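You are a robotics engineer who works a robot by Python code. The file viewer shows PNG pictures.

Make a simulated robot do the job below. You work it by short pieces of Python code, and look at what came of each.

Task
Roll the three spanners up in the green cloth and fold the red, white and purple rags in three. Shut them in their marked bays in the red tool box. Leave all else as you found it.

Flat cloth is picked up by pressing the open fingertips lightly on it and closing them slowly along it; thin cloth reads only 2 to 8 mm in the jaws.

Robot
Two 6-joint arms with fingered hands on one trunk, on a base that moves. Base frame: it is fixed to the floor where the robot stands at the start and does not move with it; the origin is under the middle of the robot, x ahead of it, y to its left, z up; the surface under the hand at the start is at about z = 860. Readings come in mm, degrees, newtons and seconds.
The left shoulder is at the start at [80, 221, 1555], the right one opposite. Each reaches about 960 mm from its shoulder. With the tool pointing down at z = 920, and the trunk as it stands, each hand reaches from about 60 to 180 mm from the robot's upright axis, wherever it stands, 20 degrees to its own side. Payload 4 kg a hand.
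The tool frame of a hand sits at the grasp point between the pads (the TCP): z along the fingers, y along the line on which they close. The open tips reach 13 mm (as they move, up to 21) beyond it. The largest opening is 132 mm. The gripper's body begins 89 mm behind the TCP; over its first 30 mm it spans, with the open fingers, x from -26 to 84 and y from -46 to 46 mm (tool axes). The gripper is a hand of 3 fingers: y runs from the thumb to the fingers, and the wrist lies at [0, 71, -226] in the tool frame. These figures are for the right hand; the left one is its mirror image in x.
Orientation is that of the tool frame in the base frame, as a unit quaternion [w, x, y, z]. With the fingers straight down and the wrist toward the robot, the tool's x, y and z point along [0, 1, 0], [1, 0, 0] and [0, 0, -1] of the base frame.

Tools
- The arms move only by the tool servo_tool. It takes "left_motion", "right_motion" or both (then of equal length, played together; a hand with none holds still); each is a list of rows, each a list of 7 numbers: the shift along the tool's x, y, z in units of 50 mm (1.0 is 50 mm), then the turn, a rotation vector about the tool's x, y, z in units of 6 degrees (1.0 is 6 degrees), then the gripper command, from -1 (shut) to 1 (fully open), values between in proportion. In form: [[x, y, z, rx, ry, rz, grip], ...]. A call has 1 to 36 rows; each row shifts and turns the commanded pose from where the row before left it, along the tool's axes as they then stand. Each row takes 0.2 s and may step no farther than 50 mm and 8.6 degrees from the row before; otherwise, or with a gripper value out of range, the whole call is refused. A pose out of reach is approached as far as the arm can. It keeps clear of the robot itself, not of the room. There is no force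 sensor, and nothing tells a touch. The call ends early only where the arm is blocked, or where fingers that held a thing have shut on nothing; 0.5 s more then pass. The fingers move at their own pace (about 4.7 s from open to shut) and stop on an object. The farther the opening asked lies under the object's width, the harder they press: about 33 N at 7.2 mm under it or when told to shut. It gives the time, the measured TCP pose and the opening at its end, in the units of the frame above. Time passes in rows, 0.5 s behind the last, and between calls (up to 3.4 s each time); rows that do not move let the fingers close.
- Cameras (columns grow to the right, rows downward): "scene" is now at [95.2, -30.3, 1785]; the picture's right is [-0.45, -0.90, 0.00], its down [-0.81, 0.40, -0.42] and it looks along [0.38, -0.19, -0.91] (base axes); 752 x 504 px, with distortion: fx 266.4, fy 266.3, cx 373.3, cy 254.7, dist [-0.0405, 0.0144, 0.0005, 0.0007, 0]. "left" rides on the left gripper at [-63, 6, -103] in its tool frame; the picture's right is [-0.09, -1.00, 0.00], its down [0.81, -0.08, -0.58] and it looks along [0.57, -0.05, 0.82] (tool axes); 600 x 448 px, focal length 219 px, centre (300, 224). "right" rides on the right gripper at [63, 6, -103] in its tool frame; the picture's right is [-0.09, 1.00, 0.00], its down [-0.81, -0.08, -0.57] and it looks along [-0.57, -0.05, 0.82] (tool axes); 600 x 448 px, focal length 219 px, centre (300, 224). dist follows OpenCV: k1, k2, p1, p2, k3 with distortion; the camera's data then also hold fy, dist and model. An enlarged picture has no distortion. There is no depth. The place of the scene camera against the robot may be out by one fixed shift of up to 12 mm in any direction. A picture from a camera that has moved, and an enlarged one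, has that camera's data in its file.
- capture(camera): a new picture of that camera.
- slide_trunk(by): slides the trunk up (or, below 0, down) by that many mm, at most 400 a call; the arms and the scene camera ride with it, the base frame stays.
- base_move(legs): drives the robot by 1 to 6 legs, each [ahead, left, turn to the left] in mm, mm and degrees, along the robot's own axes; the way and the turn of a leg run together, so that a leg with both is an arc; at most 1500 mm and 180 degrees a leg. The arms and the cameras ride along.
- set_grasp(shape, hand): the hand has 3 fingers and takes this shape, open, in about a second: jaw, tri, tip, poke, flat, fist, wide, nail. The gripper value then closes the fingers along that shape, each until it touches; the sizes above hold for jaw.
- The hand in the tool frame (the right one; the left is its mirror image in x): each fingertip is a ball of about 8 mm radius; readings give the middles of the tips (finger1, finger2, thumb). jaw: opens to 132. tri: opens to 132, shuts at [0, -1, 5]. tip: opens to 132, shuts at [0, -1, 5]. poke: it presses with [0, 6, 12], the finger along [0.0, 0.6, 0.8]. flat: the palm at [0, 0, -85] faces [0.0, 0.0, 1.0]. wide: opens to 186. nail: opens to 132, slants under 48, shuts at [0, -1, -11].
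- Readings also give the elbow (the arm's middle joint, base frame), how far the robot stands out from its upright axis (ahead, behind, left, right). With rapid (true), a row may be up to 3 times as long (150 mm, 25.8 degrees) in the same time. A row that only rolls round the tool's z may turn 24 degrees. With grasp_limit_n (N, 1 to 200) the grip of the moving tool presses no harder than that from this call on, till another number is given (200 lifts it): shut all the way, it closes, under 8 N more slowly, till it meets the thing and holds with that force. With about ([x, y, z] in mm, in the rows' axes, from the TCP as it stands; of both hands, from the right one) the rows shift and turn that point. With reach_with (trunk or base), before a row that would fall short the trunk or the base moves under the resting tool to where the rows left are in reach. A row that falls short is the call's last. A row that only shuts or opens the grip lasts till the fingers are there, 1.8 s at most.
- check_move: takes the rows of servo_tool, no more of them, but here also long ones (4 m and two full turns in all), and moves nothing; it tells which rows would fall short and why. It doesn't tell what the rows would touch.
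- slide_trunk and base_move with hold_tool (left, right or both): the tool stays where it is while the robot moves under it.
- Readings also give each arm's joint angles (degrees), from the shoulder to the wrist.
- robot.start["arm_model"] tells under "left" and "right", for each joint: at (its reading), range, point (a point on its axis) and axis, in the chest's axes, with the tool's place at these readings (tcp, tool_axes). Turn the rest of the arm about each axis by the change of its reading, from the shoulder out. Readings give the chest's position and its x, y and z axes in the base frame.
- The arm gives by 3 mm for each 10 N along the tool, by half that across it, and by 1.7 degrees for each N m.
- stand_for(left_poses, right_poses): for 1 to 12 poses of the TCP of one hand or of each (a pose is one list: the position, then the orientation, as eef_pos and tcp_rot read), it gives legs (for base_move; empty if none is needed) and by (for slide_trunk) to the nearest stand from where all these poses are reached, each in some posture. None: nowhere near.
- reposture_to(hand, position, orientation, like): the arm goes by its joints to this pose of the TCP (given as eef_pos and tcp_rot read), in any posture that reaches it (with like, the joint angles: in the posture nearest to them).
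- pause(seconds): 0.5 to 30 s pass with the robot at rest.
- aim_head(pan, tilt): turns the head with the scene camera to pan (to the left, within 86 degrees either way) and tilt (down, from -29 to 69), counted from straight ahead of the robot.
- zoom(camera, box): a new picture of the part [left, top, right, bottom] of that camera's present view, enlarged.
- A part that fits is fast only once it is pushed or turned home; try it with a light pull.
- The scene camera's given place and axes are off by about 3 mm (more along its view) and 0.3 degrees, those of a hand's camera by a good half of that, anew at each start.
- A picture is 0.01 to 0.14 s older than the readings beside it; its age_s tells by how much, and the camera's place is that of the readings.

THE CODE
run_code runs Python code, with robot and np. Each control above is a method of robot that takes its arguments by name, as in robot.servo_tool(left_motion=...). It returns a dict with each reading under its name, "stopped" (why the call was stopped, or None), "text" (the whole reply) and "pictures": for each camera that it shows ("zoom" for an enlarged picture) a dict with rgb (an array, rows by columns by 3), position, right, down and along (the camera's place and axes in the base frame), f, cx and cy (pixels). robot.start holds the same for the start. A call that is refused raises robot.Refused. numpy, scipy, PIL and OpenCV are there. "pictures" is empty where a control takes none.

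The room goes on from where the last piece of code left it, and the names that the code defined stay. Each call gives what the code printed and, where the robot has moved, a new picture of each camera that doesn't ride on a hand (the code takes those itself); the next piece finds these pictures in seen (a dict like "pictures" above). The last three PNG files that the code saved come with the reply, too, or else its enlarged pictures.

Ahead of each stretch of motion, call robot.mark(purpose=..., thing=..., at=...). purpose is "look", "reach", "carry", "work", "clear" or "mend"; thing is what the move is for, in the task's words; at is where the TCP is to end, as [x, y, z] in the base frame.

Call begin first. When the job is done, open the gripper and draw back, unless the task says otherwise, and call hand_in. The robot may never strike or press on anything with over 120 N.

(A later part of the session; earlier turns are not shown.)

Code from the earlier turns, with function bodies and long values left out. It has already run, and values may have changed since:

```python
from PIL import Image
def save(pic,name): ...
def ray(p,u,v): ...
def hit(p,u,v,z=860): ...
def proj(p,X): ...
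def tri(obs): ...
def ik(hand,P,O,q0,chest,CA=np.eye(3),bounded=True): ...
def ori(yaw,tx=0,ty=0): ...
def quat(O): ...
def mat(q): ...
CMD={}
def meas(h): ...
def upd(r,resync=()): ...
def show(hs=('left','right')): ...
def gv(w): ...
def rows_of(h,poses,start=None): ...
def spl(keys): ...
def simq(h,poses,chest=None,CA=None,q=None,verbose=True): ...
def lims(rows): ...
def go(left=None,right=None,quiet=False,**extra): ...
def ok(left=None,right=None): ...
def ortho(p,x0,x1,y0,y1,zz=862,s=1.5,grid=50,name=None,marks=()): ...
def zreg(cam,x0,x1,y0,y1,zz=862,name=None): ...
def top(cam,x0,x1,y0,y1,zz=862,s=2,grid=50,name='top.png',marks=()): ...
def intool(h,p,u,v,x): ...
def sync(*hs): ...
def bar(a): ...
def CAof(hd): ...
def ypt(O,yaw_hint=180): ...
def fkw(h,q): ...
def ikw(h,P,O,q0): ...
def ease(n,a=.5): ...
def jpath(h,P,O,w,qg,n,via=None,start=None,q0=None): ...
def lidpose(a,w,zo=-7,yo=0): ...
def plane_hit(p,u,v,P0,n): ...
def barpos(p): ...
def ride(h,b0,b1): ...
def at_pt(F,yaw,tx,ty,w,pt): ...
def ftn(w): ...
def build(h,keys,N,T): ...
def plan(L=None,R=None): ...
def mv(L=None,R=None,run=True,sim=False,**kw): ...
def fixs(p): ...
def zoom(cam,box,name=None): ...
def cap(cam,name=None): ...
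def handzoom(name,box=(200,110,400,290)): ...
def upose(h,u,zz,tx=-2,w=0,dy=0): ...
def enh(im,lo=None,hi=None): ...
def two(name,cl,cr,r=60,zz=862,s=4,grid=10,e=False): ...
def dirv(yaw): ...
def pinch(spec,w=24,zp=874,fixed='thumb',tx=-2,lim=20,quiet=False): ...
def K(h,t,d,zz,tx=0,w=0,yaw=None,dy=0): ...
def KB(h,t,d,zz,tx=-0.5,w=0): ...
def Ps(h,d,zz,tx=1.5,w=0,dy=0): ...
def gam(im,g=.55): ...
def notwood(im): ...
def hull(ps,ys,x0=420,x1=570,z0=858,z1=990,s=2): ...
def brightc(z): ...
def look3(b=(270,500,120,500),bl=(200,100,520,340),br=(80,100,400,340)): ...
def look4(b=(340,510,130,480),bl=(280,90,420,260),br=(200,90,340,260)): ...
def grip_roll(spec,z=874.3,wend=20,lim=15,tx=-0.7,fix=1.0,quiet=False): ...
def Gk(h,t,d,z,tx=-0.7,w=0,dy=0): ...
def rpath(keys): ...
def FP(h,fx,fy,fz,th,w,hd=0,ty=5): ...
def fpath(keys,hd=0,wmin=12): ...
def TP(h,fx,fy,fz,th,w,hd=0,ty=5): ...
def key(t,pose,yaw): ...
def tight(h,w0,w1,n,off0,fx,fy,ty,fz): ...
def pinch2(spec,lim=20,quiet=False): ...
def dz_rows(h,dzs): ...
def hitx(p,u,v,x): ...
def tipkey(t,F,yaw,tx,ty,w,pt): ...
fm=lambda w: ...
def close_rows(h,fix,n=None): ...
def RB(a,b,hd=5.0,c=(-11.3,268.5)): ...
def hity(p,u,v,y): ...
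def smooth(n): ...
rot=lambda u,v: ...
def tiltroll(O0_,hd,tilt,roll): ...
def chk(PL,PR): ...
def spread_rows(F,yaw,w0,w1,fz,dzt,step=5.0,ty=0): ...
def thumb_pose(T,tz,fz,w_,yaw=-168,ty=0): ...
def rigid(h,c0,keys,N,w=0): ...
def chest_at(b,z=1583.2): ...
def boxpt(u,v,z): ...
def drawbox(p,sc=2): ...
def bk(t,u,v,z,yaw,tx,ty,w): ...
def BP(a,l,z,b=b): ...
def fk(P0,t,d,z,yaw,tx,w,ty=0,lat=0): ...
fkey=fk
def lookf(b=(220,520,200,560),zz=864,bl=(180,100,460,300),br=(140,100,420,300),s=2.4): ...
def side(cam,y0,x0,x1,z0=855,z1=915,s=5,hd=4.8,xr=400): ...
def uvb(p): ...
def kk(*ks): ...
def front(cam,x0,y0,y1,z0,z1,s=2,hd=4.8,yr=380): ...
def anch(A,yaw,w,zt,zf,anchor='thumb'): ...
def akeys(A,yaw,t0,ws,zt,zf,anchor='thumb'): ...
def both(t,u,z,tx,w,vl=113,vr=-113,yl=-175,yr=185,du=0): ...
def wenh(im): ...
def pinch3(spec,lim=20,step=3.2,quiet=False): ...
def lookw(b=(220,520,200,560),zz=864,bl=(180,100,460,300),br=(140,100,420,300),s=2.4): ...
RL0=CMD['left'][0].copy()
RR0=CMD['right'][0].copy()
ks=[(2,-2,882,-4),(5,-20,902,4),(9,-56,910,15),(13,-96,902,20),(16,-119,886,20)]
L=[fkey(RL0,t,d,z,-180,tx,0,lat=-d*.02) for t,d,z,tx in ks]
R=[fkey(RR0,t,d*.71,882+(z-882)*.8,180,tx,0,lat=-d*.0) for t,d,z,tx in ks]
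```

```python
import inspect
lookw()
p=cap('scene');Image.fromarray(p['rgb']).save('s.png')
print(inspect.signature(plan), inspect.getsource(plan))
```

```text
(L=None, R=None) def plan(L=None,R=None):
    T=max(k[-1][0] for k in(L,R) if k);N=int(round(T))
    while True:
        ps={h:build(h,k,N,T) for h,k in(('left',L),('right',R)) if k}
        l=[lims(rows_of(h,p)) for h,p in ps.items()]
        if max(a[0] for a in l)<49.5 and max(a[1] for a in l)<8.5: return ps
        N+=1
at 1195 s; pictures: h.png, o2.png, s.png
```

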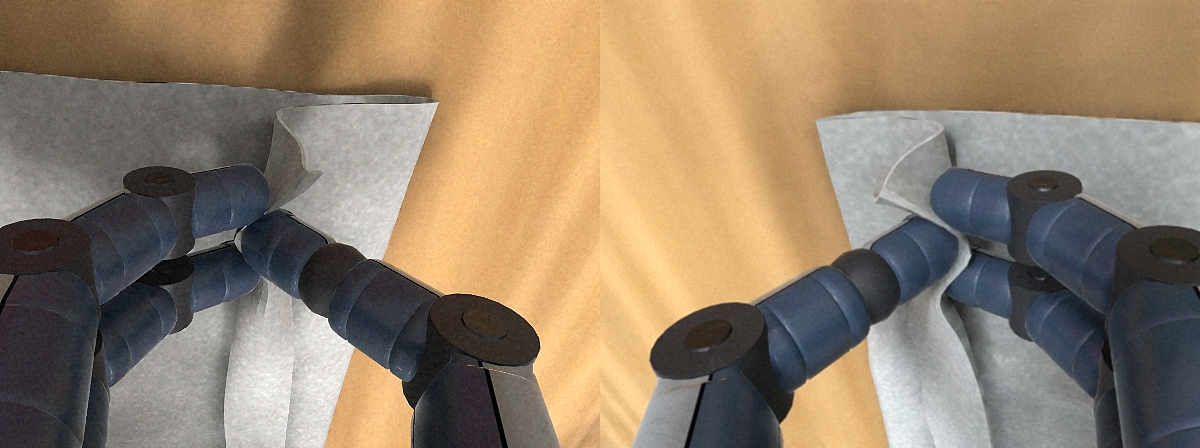

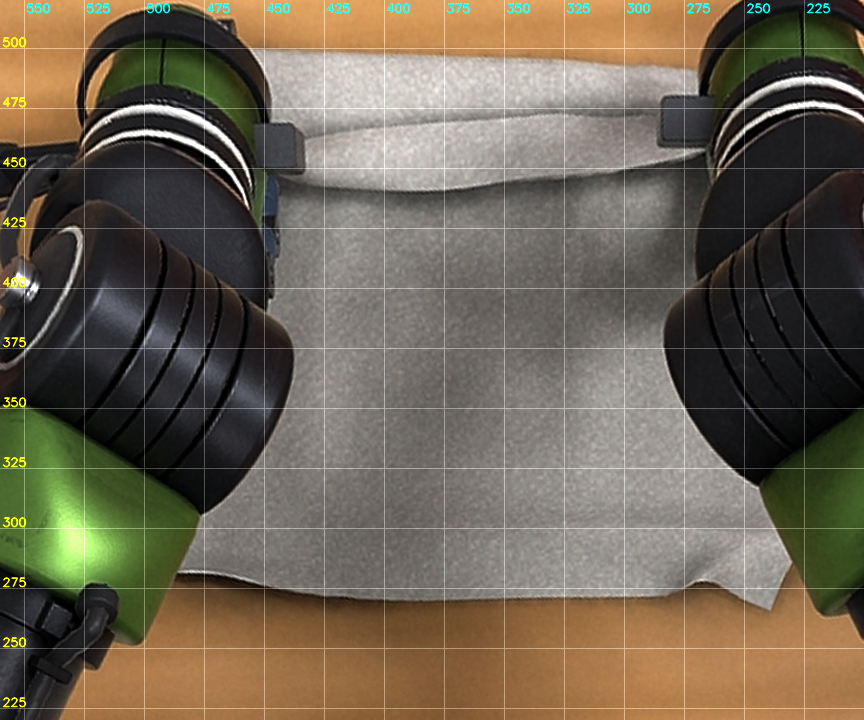

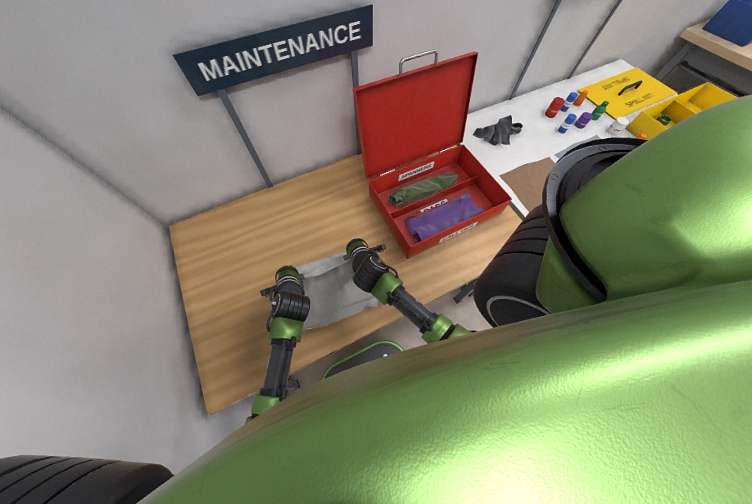

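```python
robot.mark(purpose="work",thing="white rag: fold the far third",at=[418,464,884])
L=[fkey(RL0,4,-139,884.5,-180,20,0,lat=2.4)];R=[fkey(RR0,4,-105,884,180,20,0,lat=0)]
print(L,R)
if mv(L,R,run=False,sim=True): mv(L,R)
lookw()
```

```text
[(4, np.float64(417.8113567790549), np.float64(464.0377733947357), 884.5, -180, 20, 0, 0)] [(4, np.float64(427.80273229726896), np.float64(248.7485795723267), 884, 180, 20, 0, 0)]
left max err 0.0 max dq 1 qmin [ -31.7  -18.5    0.   106.   -38.7  -38.7 -136.1] qmax [ -30.3  -16.5    0.   107.5  -36.9  -38.3 -133.7]
right max err 0.0 max dq 1 qmin [ -23.2  -22.8    0.   109.2  -40.9  -38.5 -133.9] qmax [ -21.4  -20.7    0.   110.4  -38.5  -37.9 -130.9]
ok 4
t 1195.9 stopped None base [-13.8, 353.0, 4.9] chest [-13.0, 353.5, 1483.3]
left [418.4 462.2 884.1] err [ 0.6 -1.8 -0.4] rot err [0.1 0.2 0.1] w 7.2 q [-32.4, -18.8, 0.0, 107.8, -39.4, -39.3, -132.8] tips [[-12.2, 6.1, 2.9], [12.4, 6.5, 2.8], [-0.3, -4.0, 0.3]]
right [427.2 248.4 884.6] err [-0.6 -0.3  0.6] rot err [0.1 0.  0. ] w 6.0 q [-23.7, -23.4, 0.0, 111.2, -41.4, -38.6, -130.3] tips [[11.7, 6.4, 3.3], [-11.8, 6.1, 3.1], [0.4, -4.1, 0.4]]
at 1196 s; pictures: scene, h.png, o2.png
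```

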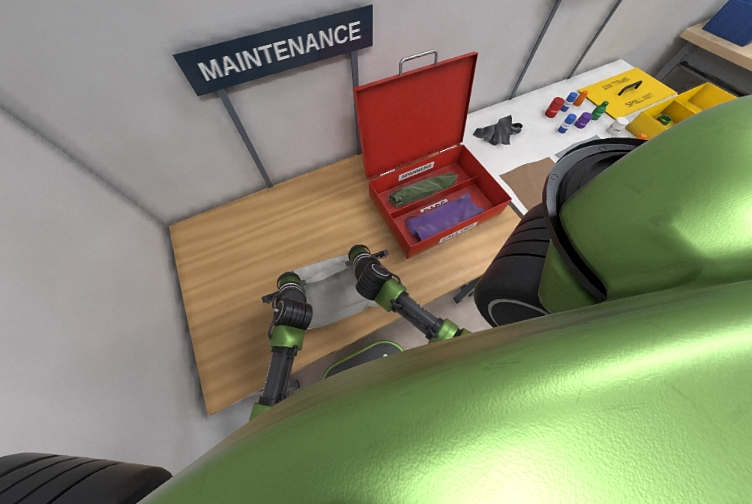

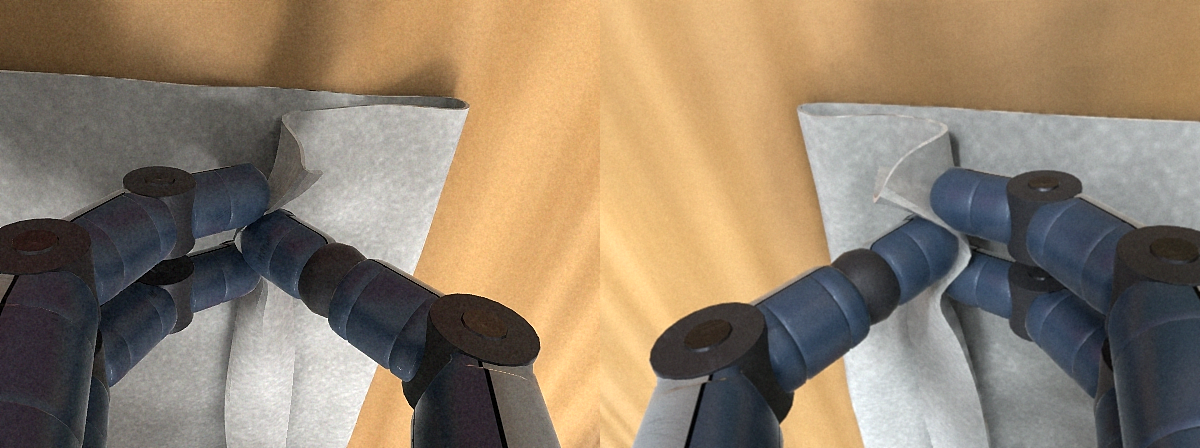

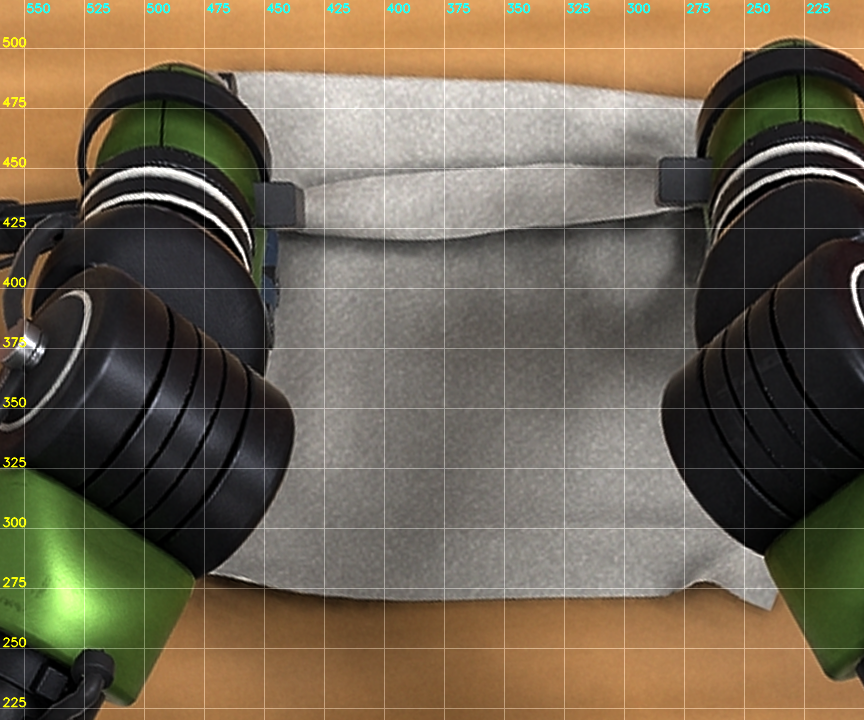

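```python
robot.mark(purpose="clear",thing="white rag: lay the edge flat and let go",at=[365,465,905])
def rel(P0,d0,yaw,lat):
    return [fkey(P0,2,d0-1,883.5,yaw,20,8,lat=lat),fkey(P0,4,d0-5,882.5,yaw,16,18,lat=lat),fkey(P0,7,d0-24,881.8,yaw,8,18,lat=lat),fkey(P0,10,d0-46,882,yaw,0,18,lat=lat),fkey(P0,13,d0-58,900,yaw,-2,20,lat=lat)]
L=rel(RL0,-139,-180,2.4);R=rel(RR0,-105,180,0)
if mv(L,R,run=False,sim=True): mv(L,R)
lookw()
```

```text
left max err 0.0 max dq 4 qmin [ -31.8  -18.6    0.   107.3  -38.9  -64.4 -153.1] qmax [ -29.   -15.2    0.   114.6  -16.3  -38.6 -133.4]
right max err 0.0 max dq 4 qmin [ -23.3  -22.9    0.   110.4  -41.   -63.9 -151.2] qmax [ -20.6  -19.4    0.   117.8  -17.3  -38.5 -130.7]
ok 13
t 1199.1 stopped None base [-13.8, 353.0, 4.9] chest [-13.0, 353.5, 1483.3]
left [359.6 463.5 899.4] err [-0.2 -2.1 -0.6] rot err [-0.1 -0.1  0.2] w 18.5 q [-30.0, -16.4, 0.0, 115.1, -16.9, -64.3, -152.0] tips [[-11.0, 17.1, 5.5], [12.2, 18.1, 5.6], [0.1, -20.4, 3.9]]
right [369.2 250.1 900.2] err [-0.6 -0.2  0.2] rot err [-0.1  0.  -0.2] w 19.2 q [-21.7, -20.6, 0.0, 118.5, -17.9, -64.1, -150.5] tips [[11.1, 17.9, 5.2], [-12.2, 18.1, 4.7], [-0.4, -18.9, 4.6]]
at 1199 s; pictures: scene, h.png, o2.png
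```

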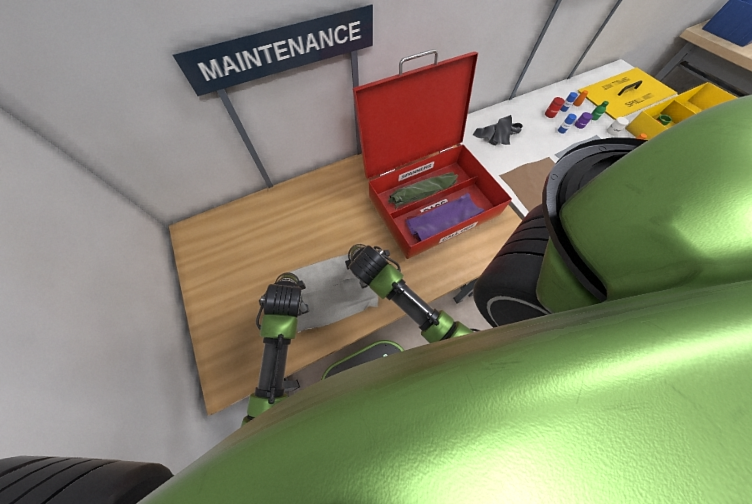

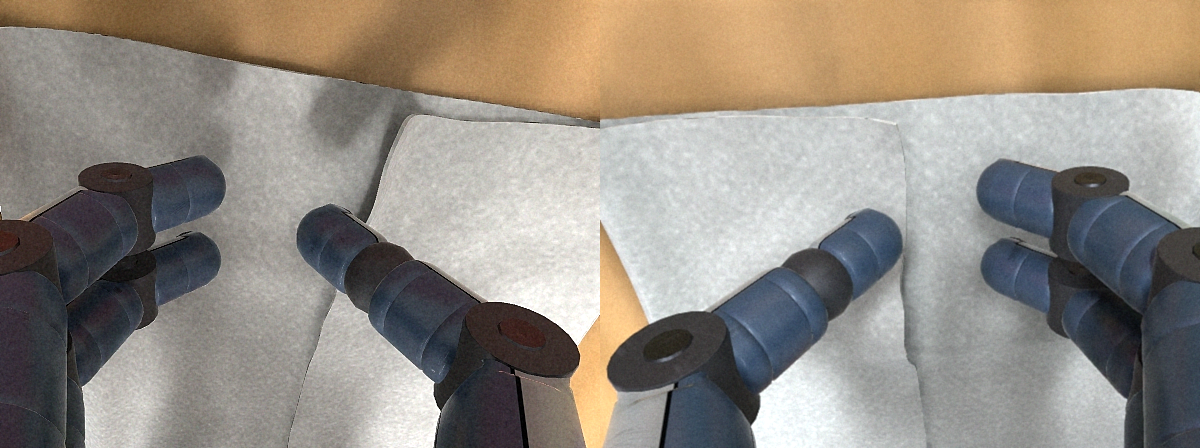

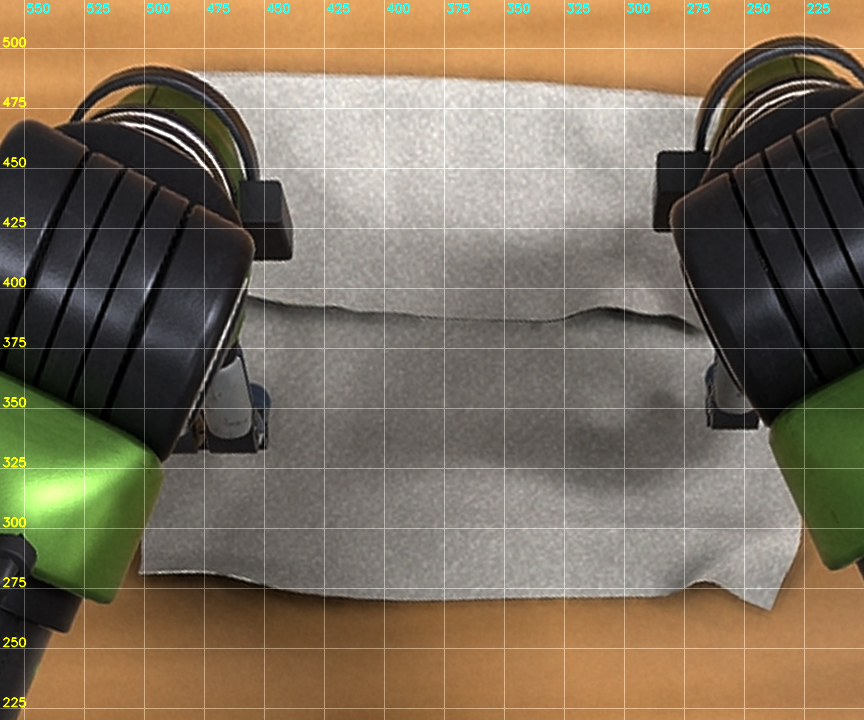

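```python
two('t.png',(305,475),(300,245),r=70,zz=863,s=4)
a=cap('left')['rgb'];c=cap('right')['rgb']
Image.fromarray(np.hstack([gam(a,1.1),gam(c,1.1)])).save('h.png')
b=(240,340,200,520);p=zreg('scene',*b,863);Image.fromarray(gam(ortho(p,*b,863,4,10),1.3)).save('o2.png')
```

```text
at 1199 s; pictures: t.png, h.png, o2.png
```

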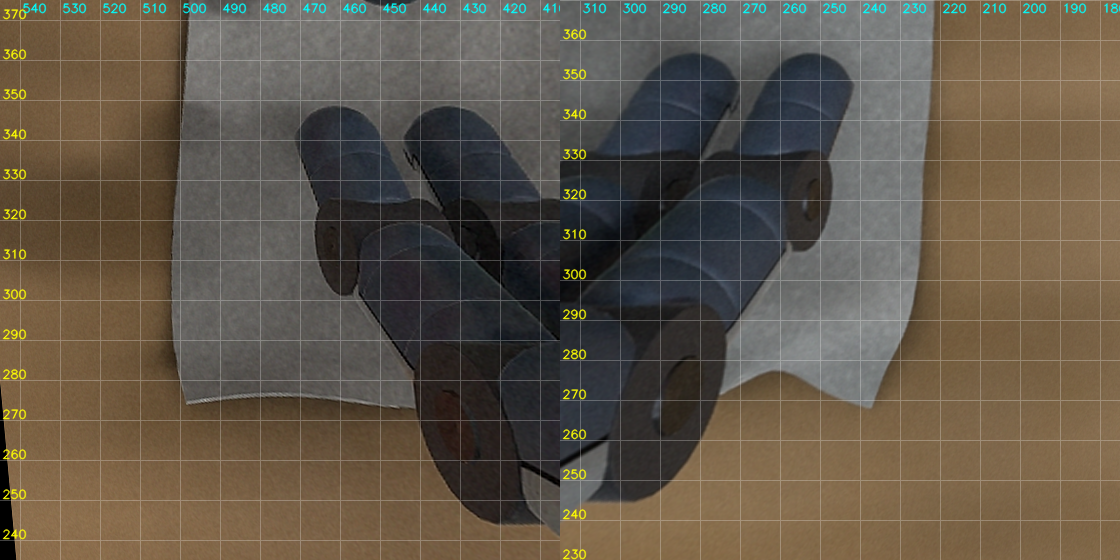

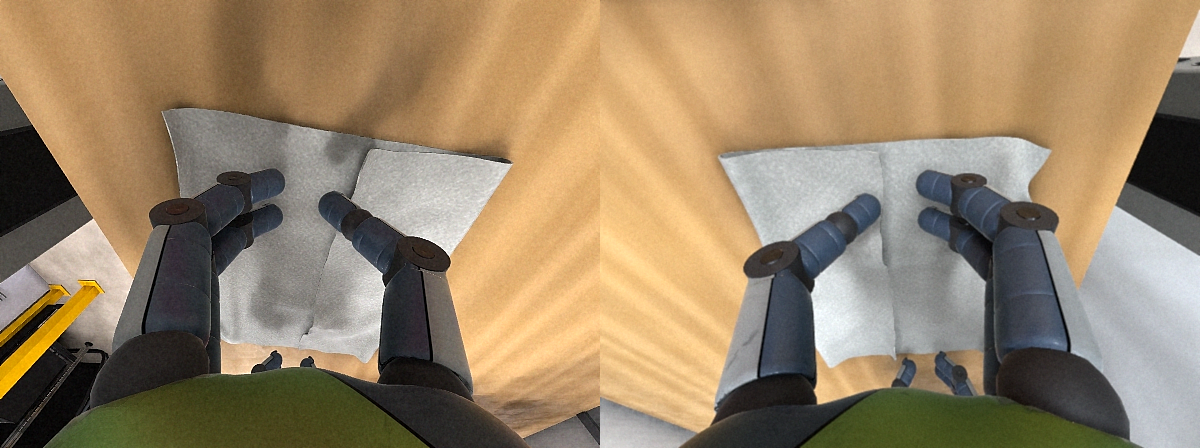

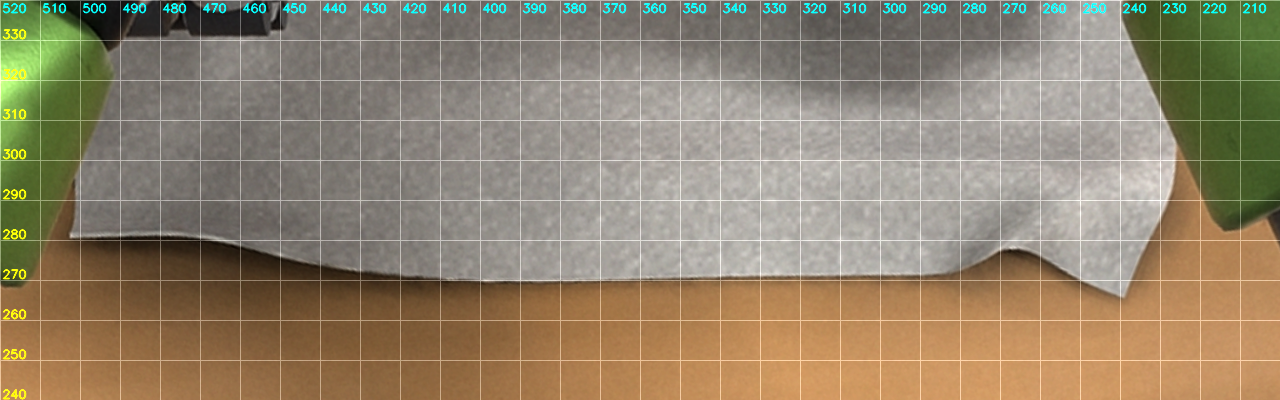

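```python
print(dirv(180))
for h,E,yaw,w in(('left',(277,468),-180,34),('right',(272,256),180,34)):
    d=dirv(yaw)[:2];A=np.array(E)-d*(11-(w+17));P,tx=anch(A,yaw,w,868.2,866.2,'thumb');print(h,A,P,tx)
    P2,tx2=anch(A,yaw,14,868.2,866.2,'thumb');print(P2,tx2)
L=[(5,291,468,892,-180,-3,0,34),(8,291,468,872,-180,-3,0,34),(16,305,468,872,-180,-3,0,0),(22,340,468,905,-180,-14,0,0),(30,425,468,895,-180,-22,0,0)]
R=[(5,286,256,892,180,-3,0,34),(8,286,256,872,180,-3,0,34),(16,300,256,872,180,-3,0,0),(22,335,256,905,180,-14,0,0),(30,420,256,895,180,-22,0,0)]
mv(L,R,run=False,sim=True)
```

```text
[ 1. -0. -0.]
left [317. 468.] [291.3 468.  871.8] 0.7881209648832348
[301.3 468.  871.8] 1.2986930384131437
right [312. 256.] [286.3 256.  871.8] 0.7881209648832348
[296.3 256.  871.8] 1.2986930384131437
left max err 0.0 max dq 4 qmin [ -35.7  -25.1    0.    93.7  -20.7  -82.4 -164.3] qmax [ -20.6    5.2    0.   120.3   -4.8  -60.7 -144. ]
right max err 0.0 max dq 4 qmin [ -33.4  -30.4    0.   100.7  -25.   -83.2 -162.3] qmax [ -13.    -0.8    0.   123.5   -5.4  -61.3 -135.2]
ok 30
at 1199 s; pictures: scene
```

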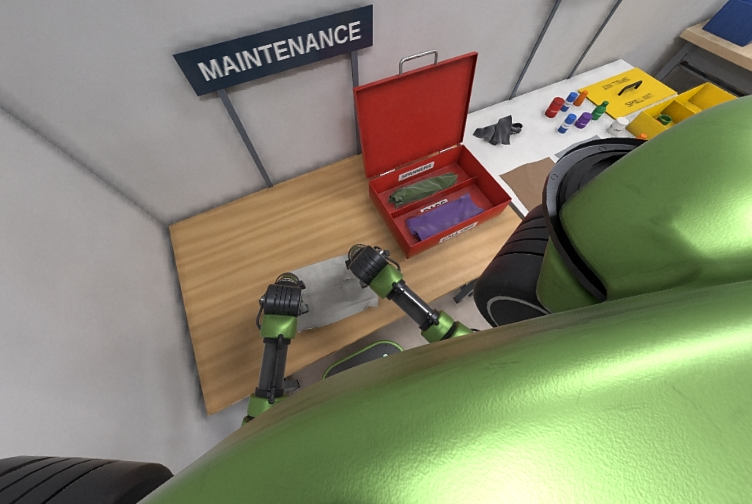

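```python
robot.mark(purpose="reach",thing="white rag: near corners",at=[303,468,872])
pinch3({'left':dict(E=(277,469),yaw=-180,w=32,anchor='thumb',gap=12,press=2.6),'right':dict(E=(271,255),yaw=180,w=32,anchor='thumb',gap=12,press=2.6)},lim=25)
lookw()
```

```text
ok 5
t 1204.0 stopped None base [-13.8, 353.0, 4.9] chest [-13.8, 353.4, 1483.3]
left [304.1 467.1 872.5] err [ 0.2 -1.9  0.5] rot err [-0.1 -0.1  0.2] w 6.4 q [-36.8, -25.8, 0.0, 116.7, -24.8, -56.7, -140.4] tips [[-12.1, 4.5, 1.6], [11.5, 6.7, 3.2], [0.5, -5.0, 0.5]]
right [297.1 254.4 873. ] err [-0.8 -0.6  1. ] rot err [ 0.2 -0.1  0. ] w 10.3 q [-34.9, -31.5, 0.0, 120.0, -29.8, -58.1, -131.0] tips [[12.2, 8.1, 2.7], [-12.1, 9.9, 3.5], [-0.3, -7.2, 0.0]]
at 1204 s; pictures: scene, h.png, o2.png
```

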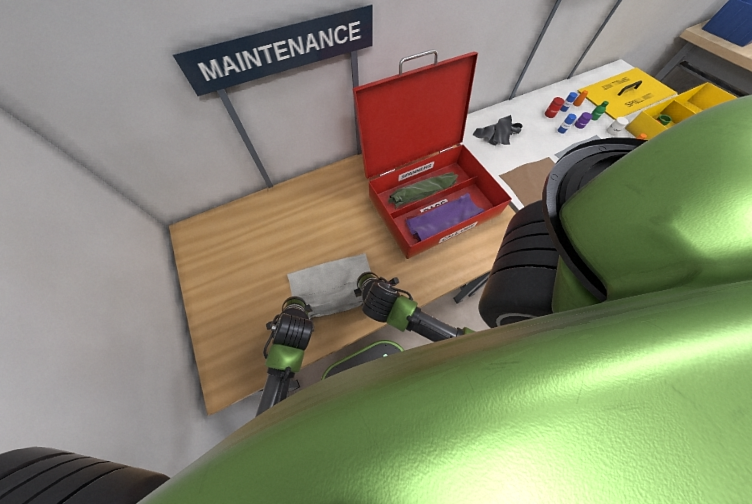

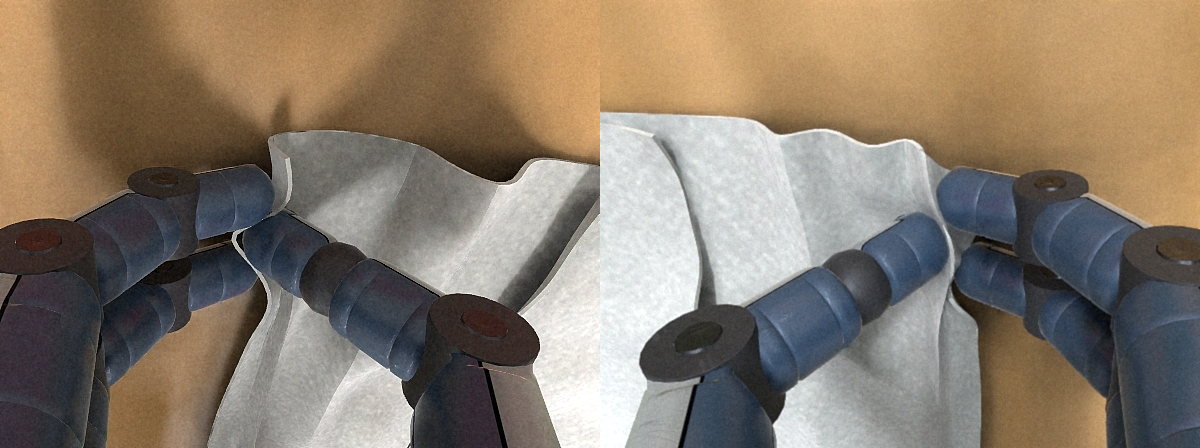

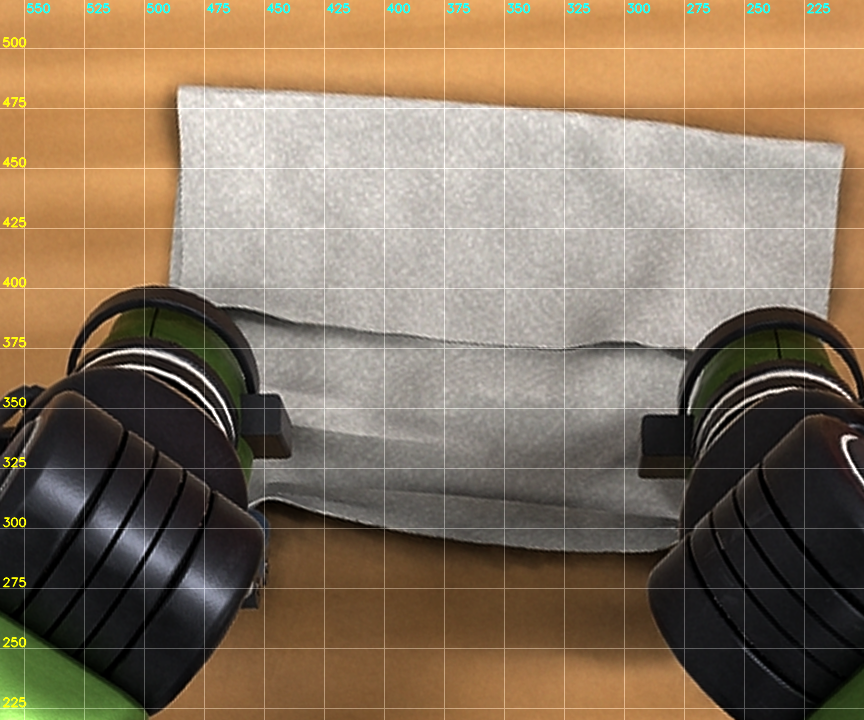

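```python
dv=np.array([np.cos(np.radians(-5)),np.sin(np.radians(-5)),0]);RL0=CMD['left'][0].copy();RR0=CMD['right'][0].copy()
robot.mark(purpose="work",thing="white rag: fold the near third over",at=[405,460,898])
L=[fkey(RL0,3,7,887,-180,-2,0,lat=-.5),fkey(RL0,6,30,905,-181,-9,0,lat=-1),fkey(RL0,9,62,910,-182,-16,0,lat=-1.5),fkey(RL0,13,102,899,-183,-22,0,lat=-1.5)]
R=[fkey(RR0,3,6,887,180,-2,0,lat=.5),fkey(RR0,6,25,904,179,-9,0,lat=1),fkey(RR0,9,50,908,178,-16,0,lat=1),fkey(RR0,13,82,899,177,-22,0,lat=1)]
if mv(L,R,run=False,sim=True): mv(L,R)
lookw()
```

```text
left max err 0.0 max dq 4 qmin [ -35.4  -24.9    0.    97.1  -22.9  -82.9 -165.3] qmax [ -22.7    2.9    0.   117.7   -4.5  -57.8 -143.1]
right max err 0.0 max dq 4 qmin [ -33.4  -30.3    0.   107.6  -27.8  -84.2 -158.6] qmax [ -13.8   -6.8    0.   121.7   -6.5  -59.2 -133.9]
ok 13
t 1207.7 stopped None base [-13.8, 353.0, 4.9] chest [-11.4, 353.4, 1483.3]
left [406.1 456.9 899.2] err [ 0.7 -1.7  0.2] rot err [ 0.2 -0.2  0.2] w 6.2 q [-23.3, 2.2, 0.0, 98.4, -5.0, -83.0, -164.5] tips [[-11.2, 5.5, 1.6], [12.8, 5.7, 2.9], [0.5, -5.0, 0.5]]
right [379.4 248.4 899.1] err [-0.3 -0.4  0.1] rot err [-0.1 -0.2  0.1] w 10.0 q [-14.2, -7.8, 0.0, 109.0, -6.8, -84.2, -158.4] tips [[12.0, 6.4, 3.7], [-12.1, 9.9, 3.5], [0.1, -5.7, 0.0]]
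at 1208 s; pictures: scene, h.png, o2.png
```

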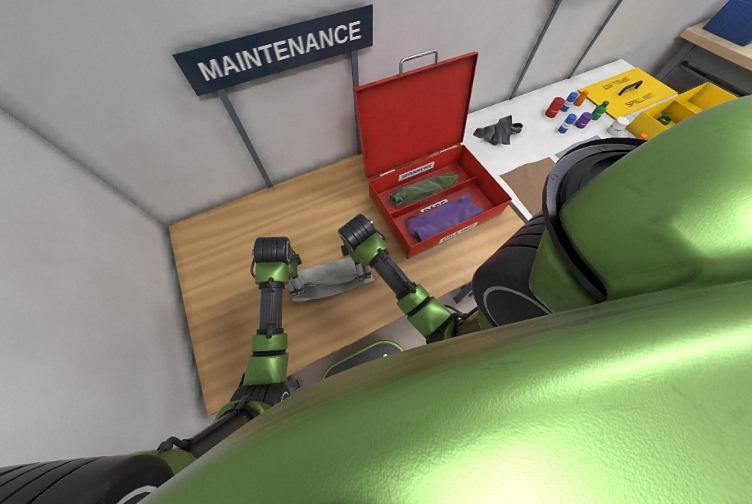

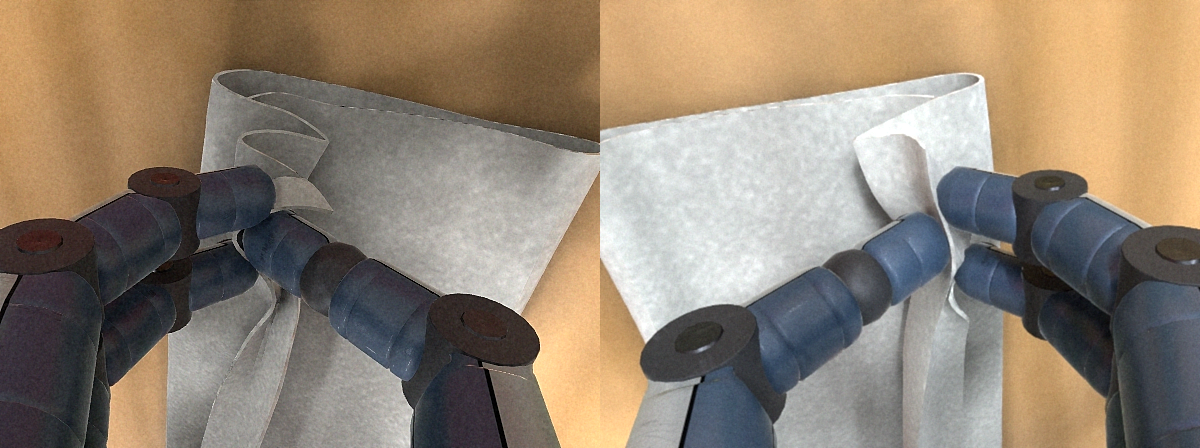

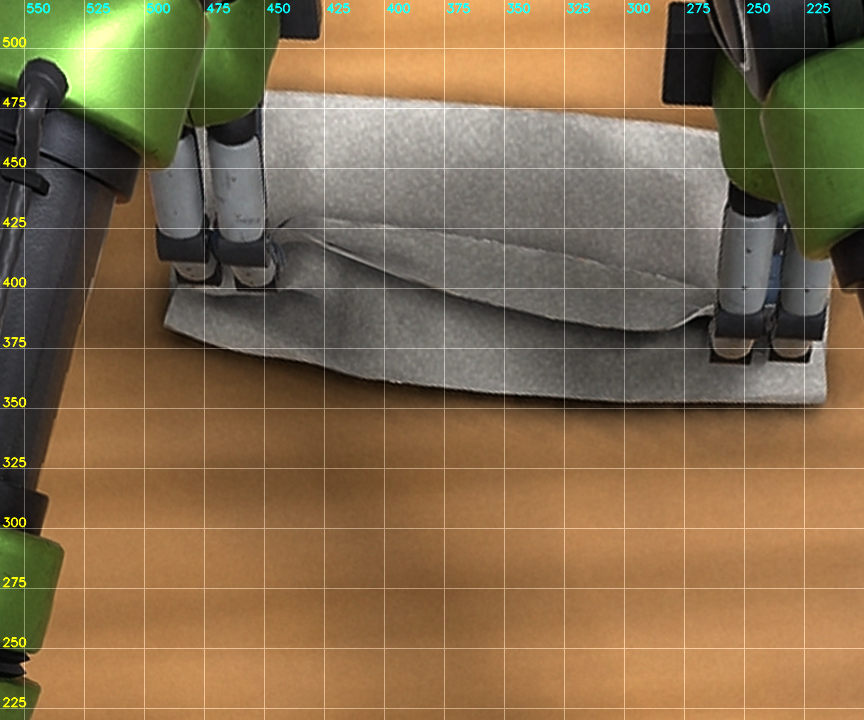

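```python
L=[fkey(RL0,4,116,888,-183,-22,0,lat=0)]
R=[fkey(RR0,4,98,888,177,-22,0,lat=-.5)]
if mv(L,R,run=False,sim=True): mv(L,R)
lookw()
```

```text
left max err 0.0 max dq 2 qmin [ -22.6    3.2    0.    93.4   -4.5  -82.3 -165.6] qmax [ -22.1    4.6    0.    96.5   -4.4  -80.7 -165.3]
right max err 0.0 max dq 2 qmin [ -13.6   -6.6    0.   104.1   -6.5  -83.7 -159.6] qmax [ -12.6   -5.1    0.   107.    -6.2  -82.3 -158.8]
ok 4
t 1208.9 stopped None base [-13.8, 353.0, 4.9] chest [-11.3, 353.5, 1483.3]
left [419.7 457.1 888.2] err [ 0.2 -1.8  0.2] rot err [ 0.1 -0.1  0.3] w 6.2 q [-22.6, 4.1, 0.0, 94.4, -4.8, -80.9, -165.0] tips [[-11.2, 5.5, 1.6], [12.8, 5.7, 2.9], [0.5, -5.0, 0.5]]
right [395.3 245.9 887.8] err [-0.2 -0.1 -0.2] rot err [-0.  -0.1  0. ] w 10.0 q [-12.9, -5.8, 0.0, 105.1, -6.4, -82.2, -159.5] tips [[12.0, 6.4, 3.7], [-12.1, 9.9, 3.5], [0.1, -5.7, 0.0]]
at 1209 s; pictures: scene, h.png, o2.png
```

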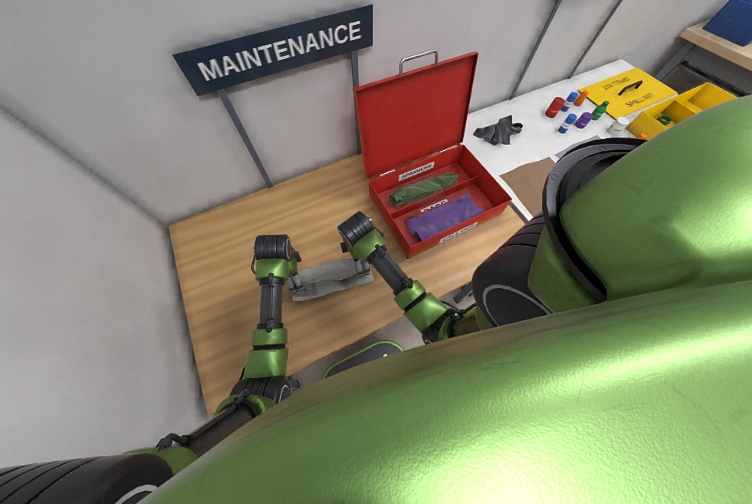

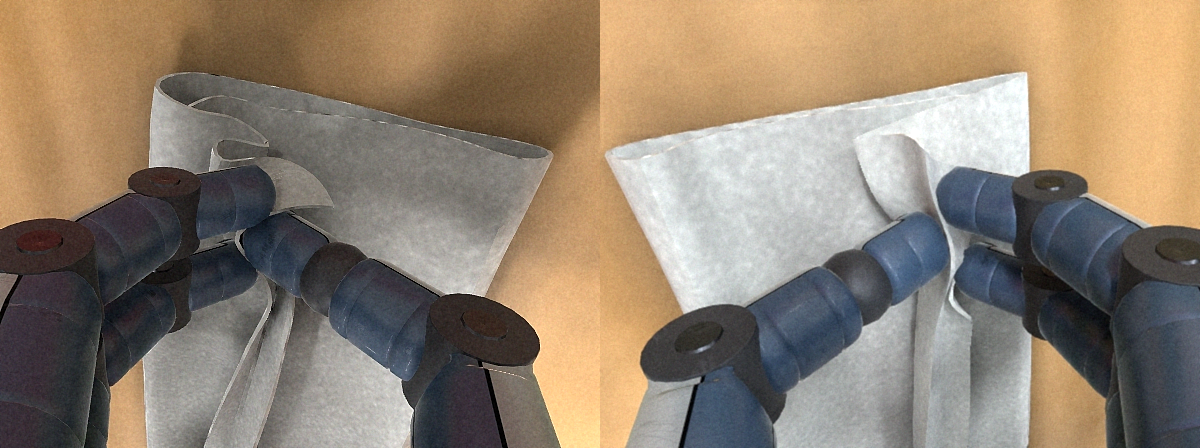

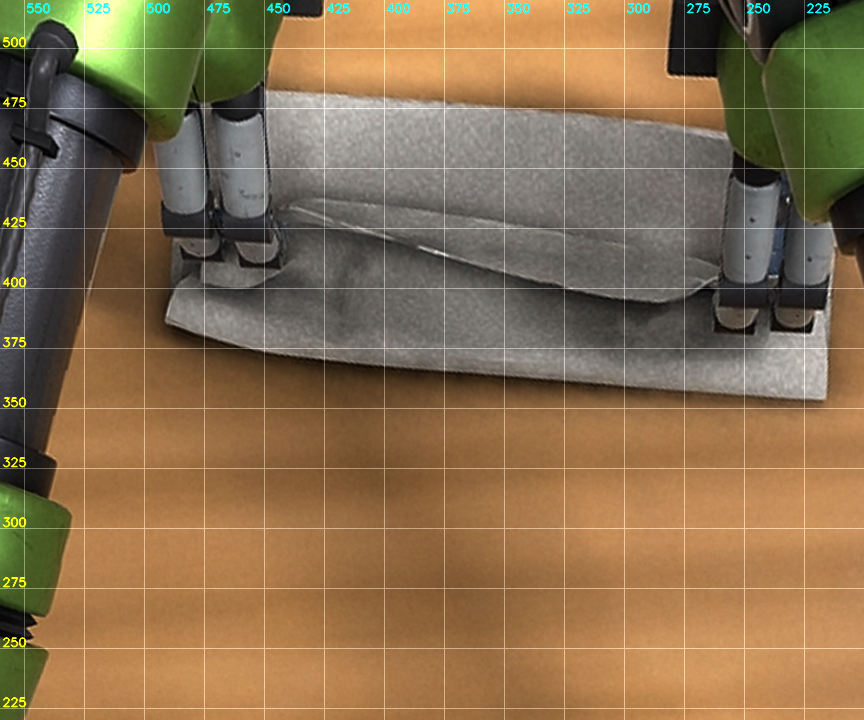

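```python
L=[fkey(RL0,5,142,887,-184,-22,0,lat=-2)]
R=[fkey(RR0,5,104,887,176,-22,0,lat=0)]
print(np.hypot(L[0][1]-R[0][1],L[0][2]-R[0][2]))
if mv(L,R,run=False,sim=True): mv(L,R)
lookw()
```

```text
213.21803249933959
left max err 0.0 max dq 2 qmin [ -22.1    5.4    0.    88.2   -4.3  -80.4 -167. ] qmax [ -21.7    8.7    0.    92.4   -4.   -79.4 -165.9]
right max err 0.0 max dq 1 qmin [ -12.5   -4.9    0.   103.1   -6.4  -82.2 -159.5] qmax [ -12.3   -4.2    0.   103.9   -6.3  -82.1 -158.9]
ok 5
t 1210.3 stopped None base [-13.8, 353.0, 4.9] chest [-11.0, 353.3, 1483.3]
left [445.5 452.7 887.4] err [ 0.3 -1.9  0.4] rot err [0.2 0.1 0.2] w 6.2 q [-22.1, 8.2, 0.0, 89.2, -4.4, -79.9, -166.4] tips [[-11.2, 5.5, 1.6], [12.8, 5.7, 2.9], [0.5, -5.0, 0.5]]
right [400.7 245.7 886.7] err [-0.8 -0.2 -0.3] rot err [-0.  -0.   0.1] w 10.0 q [-12.6, -5.0, 0.0, 104.1, -6.6, -82.2, -158.8] tips [[12.0, 6.4, 3.7], [-12.1, 9.9, 3.5], [0.1, -5.7, 0.0]]
at 1210 s; pictures: scene, h.png, o2.png
```

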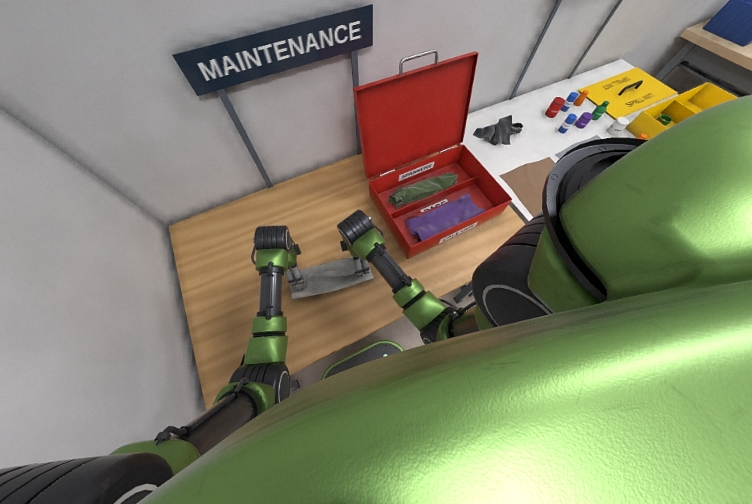

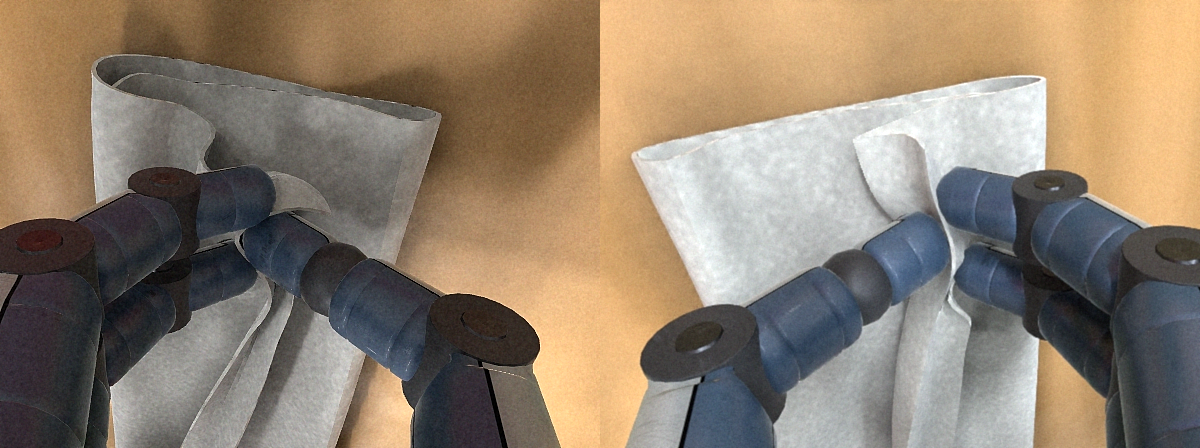

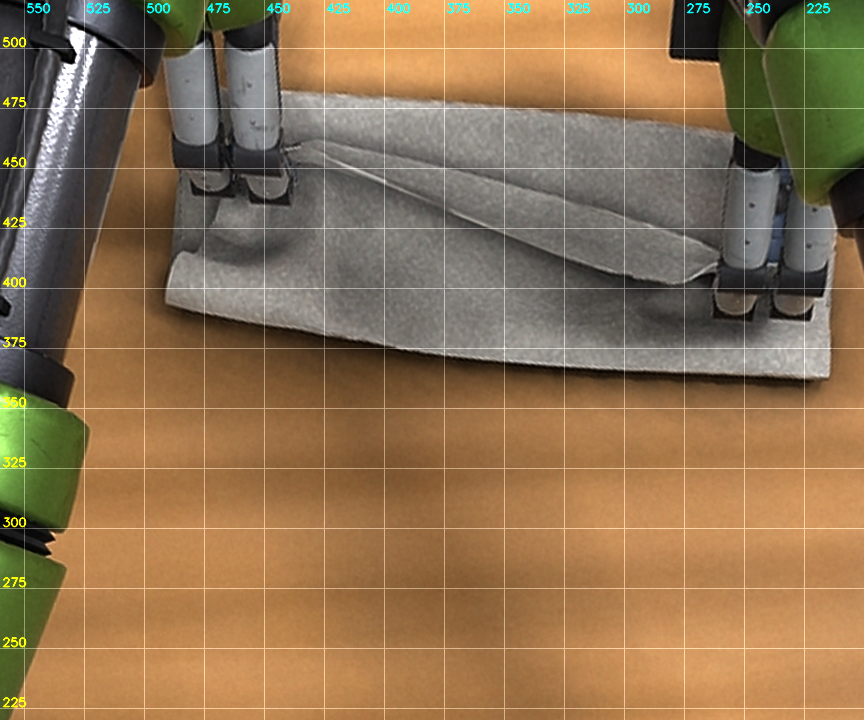

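```python
robot.mark(purpose="clear",thing="white rag: lay the edge flat and let go",at=[490,450,905])
def rel2(P0,d0,yaw,lat,s):
    return [fkey(P0,2,d0,886.5,yaw,-21,9,lat=lat),fkey(P0,4,d0+3,885.5,yaw,-16,18,lat=lat),fkey(P0,7,d0+3+s*.45,885,yaw,-8,18,lat=lat),fkey(P0,10,d0+3+s,885.5,yaw,-1,18,lat=lat),fkey(P0,13,d0+12+s,906,yaw,-2,22,lat=lat)]
L=rel2(RL0,142,-184,-2,36);R=rel2(RR0,104,176,0,58)
if mv(L,R,run=False,sim=True): mv(L,R)
lookw(b=(300,560,180,540))
```

```text
left max err 0.0 max dq 3 qmin [ -23.3    1.5    0.    88.5  -10.6  -79.2 -166.9] qmax [ -21.8    8.4    0.    96.3   -4.1  -59.1 -163.2]
right max err 0.0 max dq 3 qmin [ -14.    -8.4    0.   103.3  -15.9  -81.9 -158.8] qmax [ -12.4   -4.4    0.   106.7   -6.6  -61.4 -154.3]
ok 13
t 1213.5 stopped None base [-13.8, 353.0, 4.9] chest [-11.3, 353.4, 1483.3]
left [494.  448.9 905.8] err [ 1.  -1.5 -0.2] rot err [0.  0.  0.2] w 21.7 q [-23.3, 3.3, 0.0, 96.9, -10.1, -63.4, -163.8] tips [[-11.6, 18.3, 5.4], [11.9, 19.2, 5.1], [0.3, -19.6, 3.8]]
right [470.8 239.6 906.2] err [-0.5 -0.2  0.2] rot err [0.  0.  0.1] w 21.4 q [-13.1, -6.5, 0.0, 107.6, -14.6, -65.8, -156.4] tips [[11.7, 18.7, 5.8], [-12.0, 19.1, 4.7], [0.4, -19.1, 3.5]]
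at 1214 s; pictures: scene, h.png, o2.png
```

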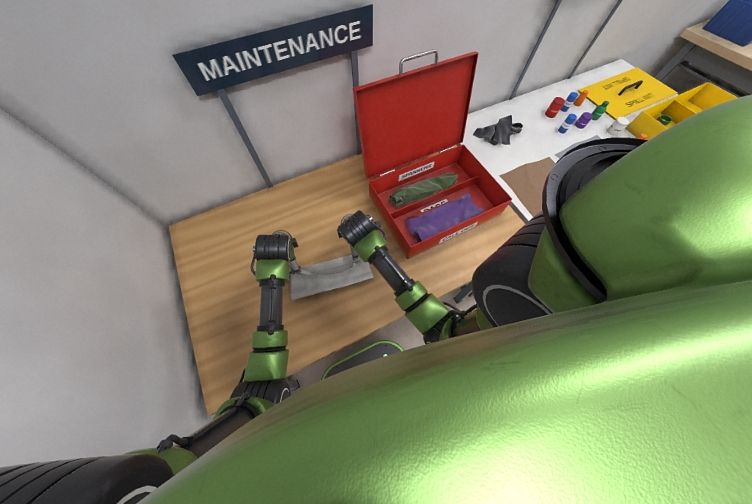

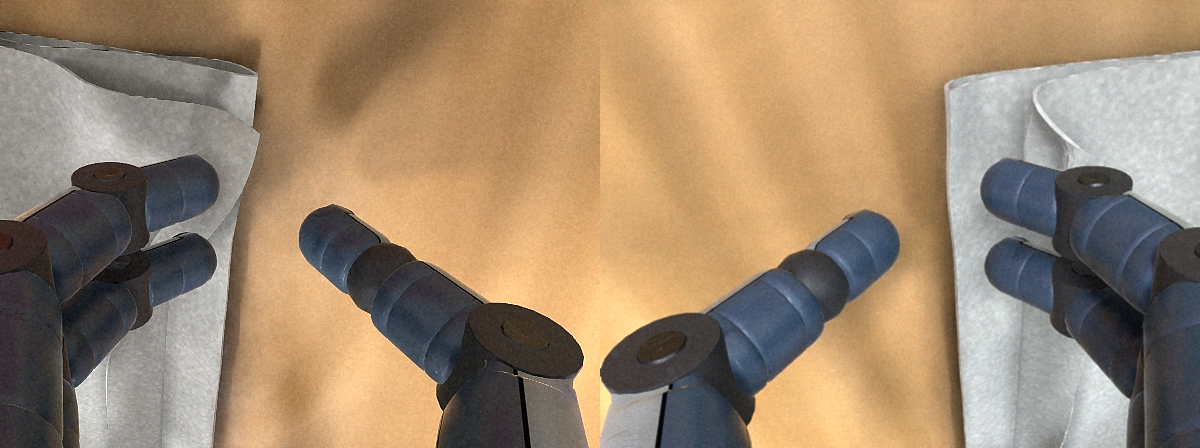

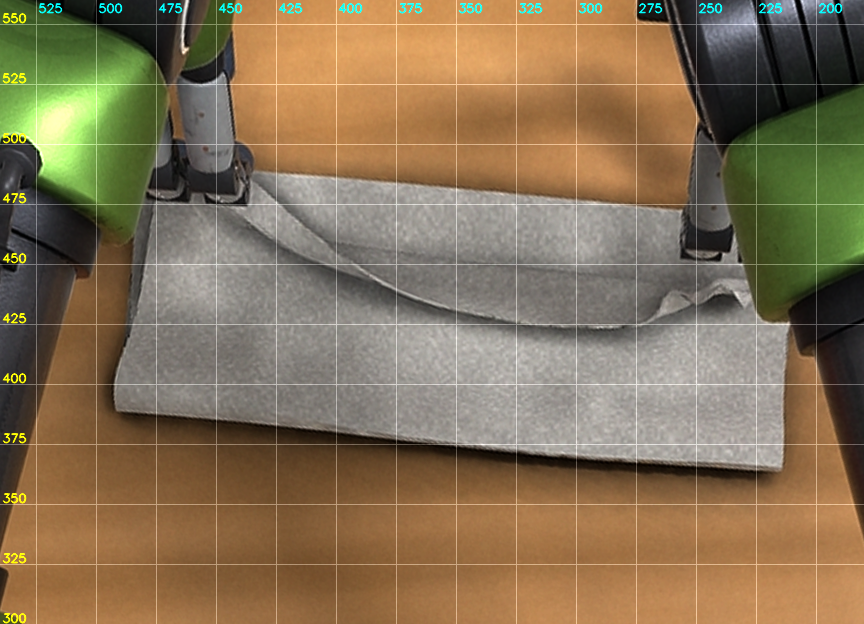

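```python
a=zoom('left',(80,80,380,380))['rgb'];c=zoom('right',(260,80,560,380))['rgb']
Image.fromarray(np.hstack([gam(a,1.2),gam(c,1.2)])).save('h.png')
b=(350,510,200,400);p=zreg('scene',*b,868);Image.fromarray(gam(ortho(p,*b,868,5,10),1.5)).save('o2.png')
```

```text
at 1214 s; pictures: h.png, o2.png
```

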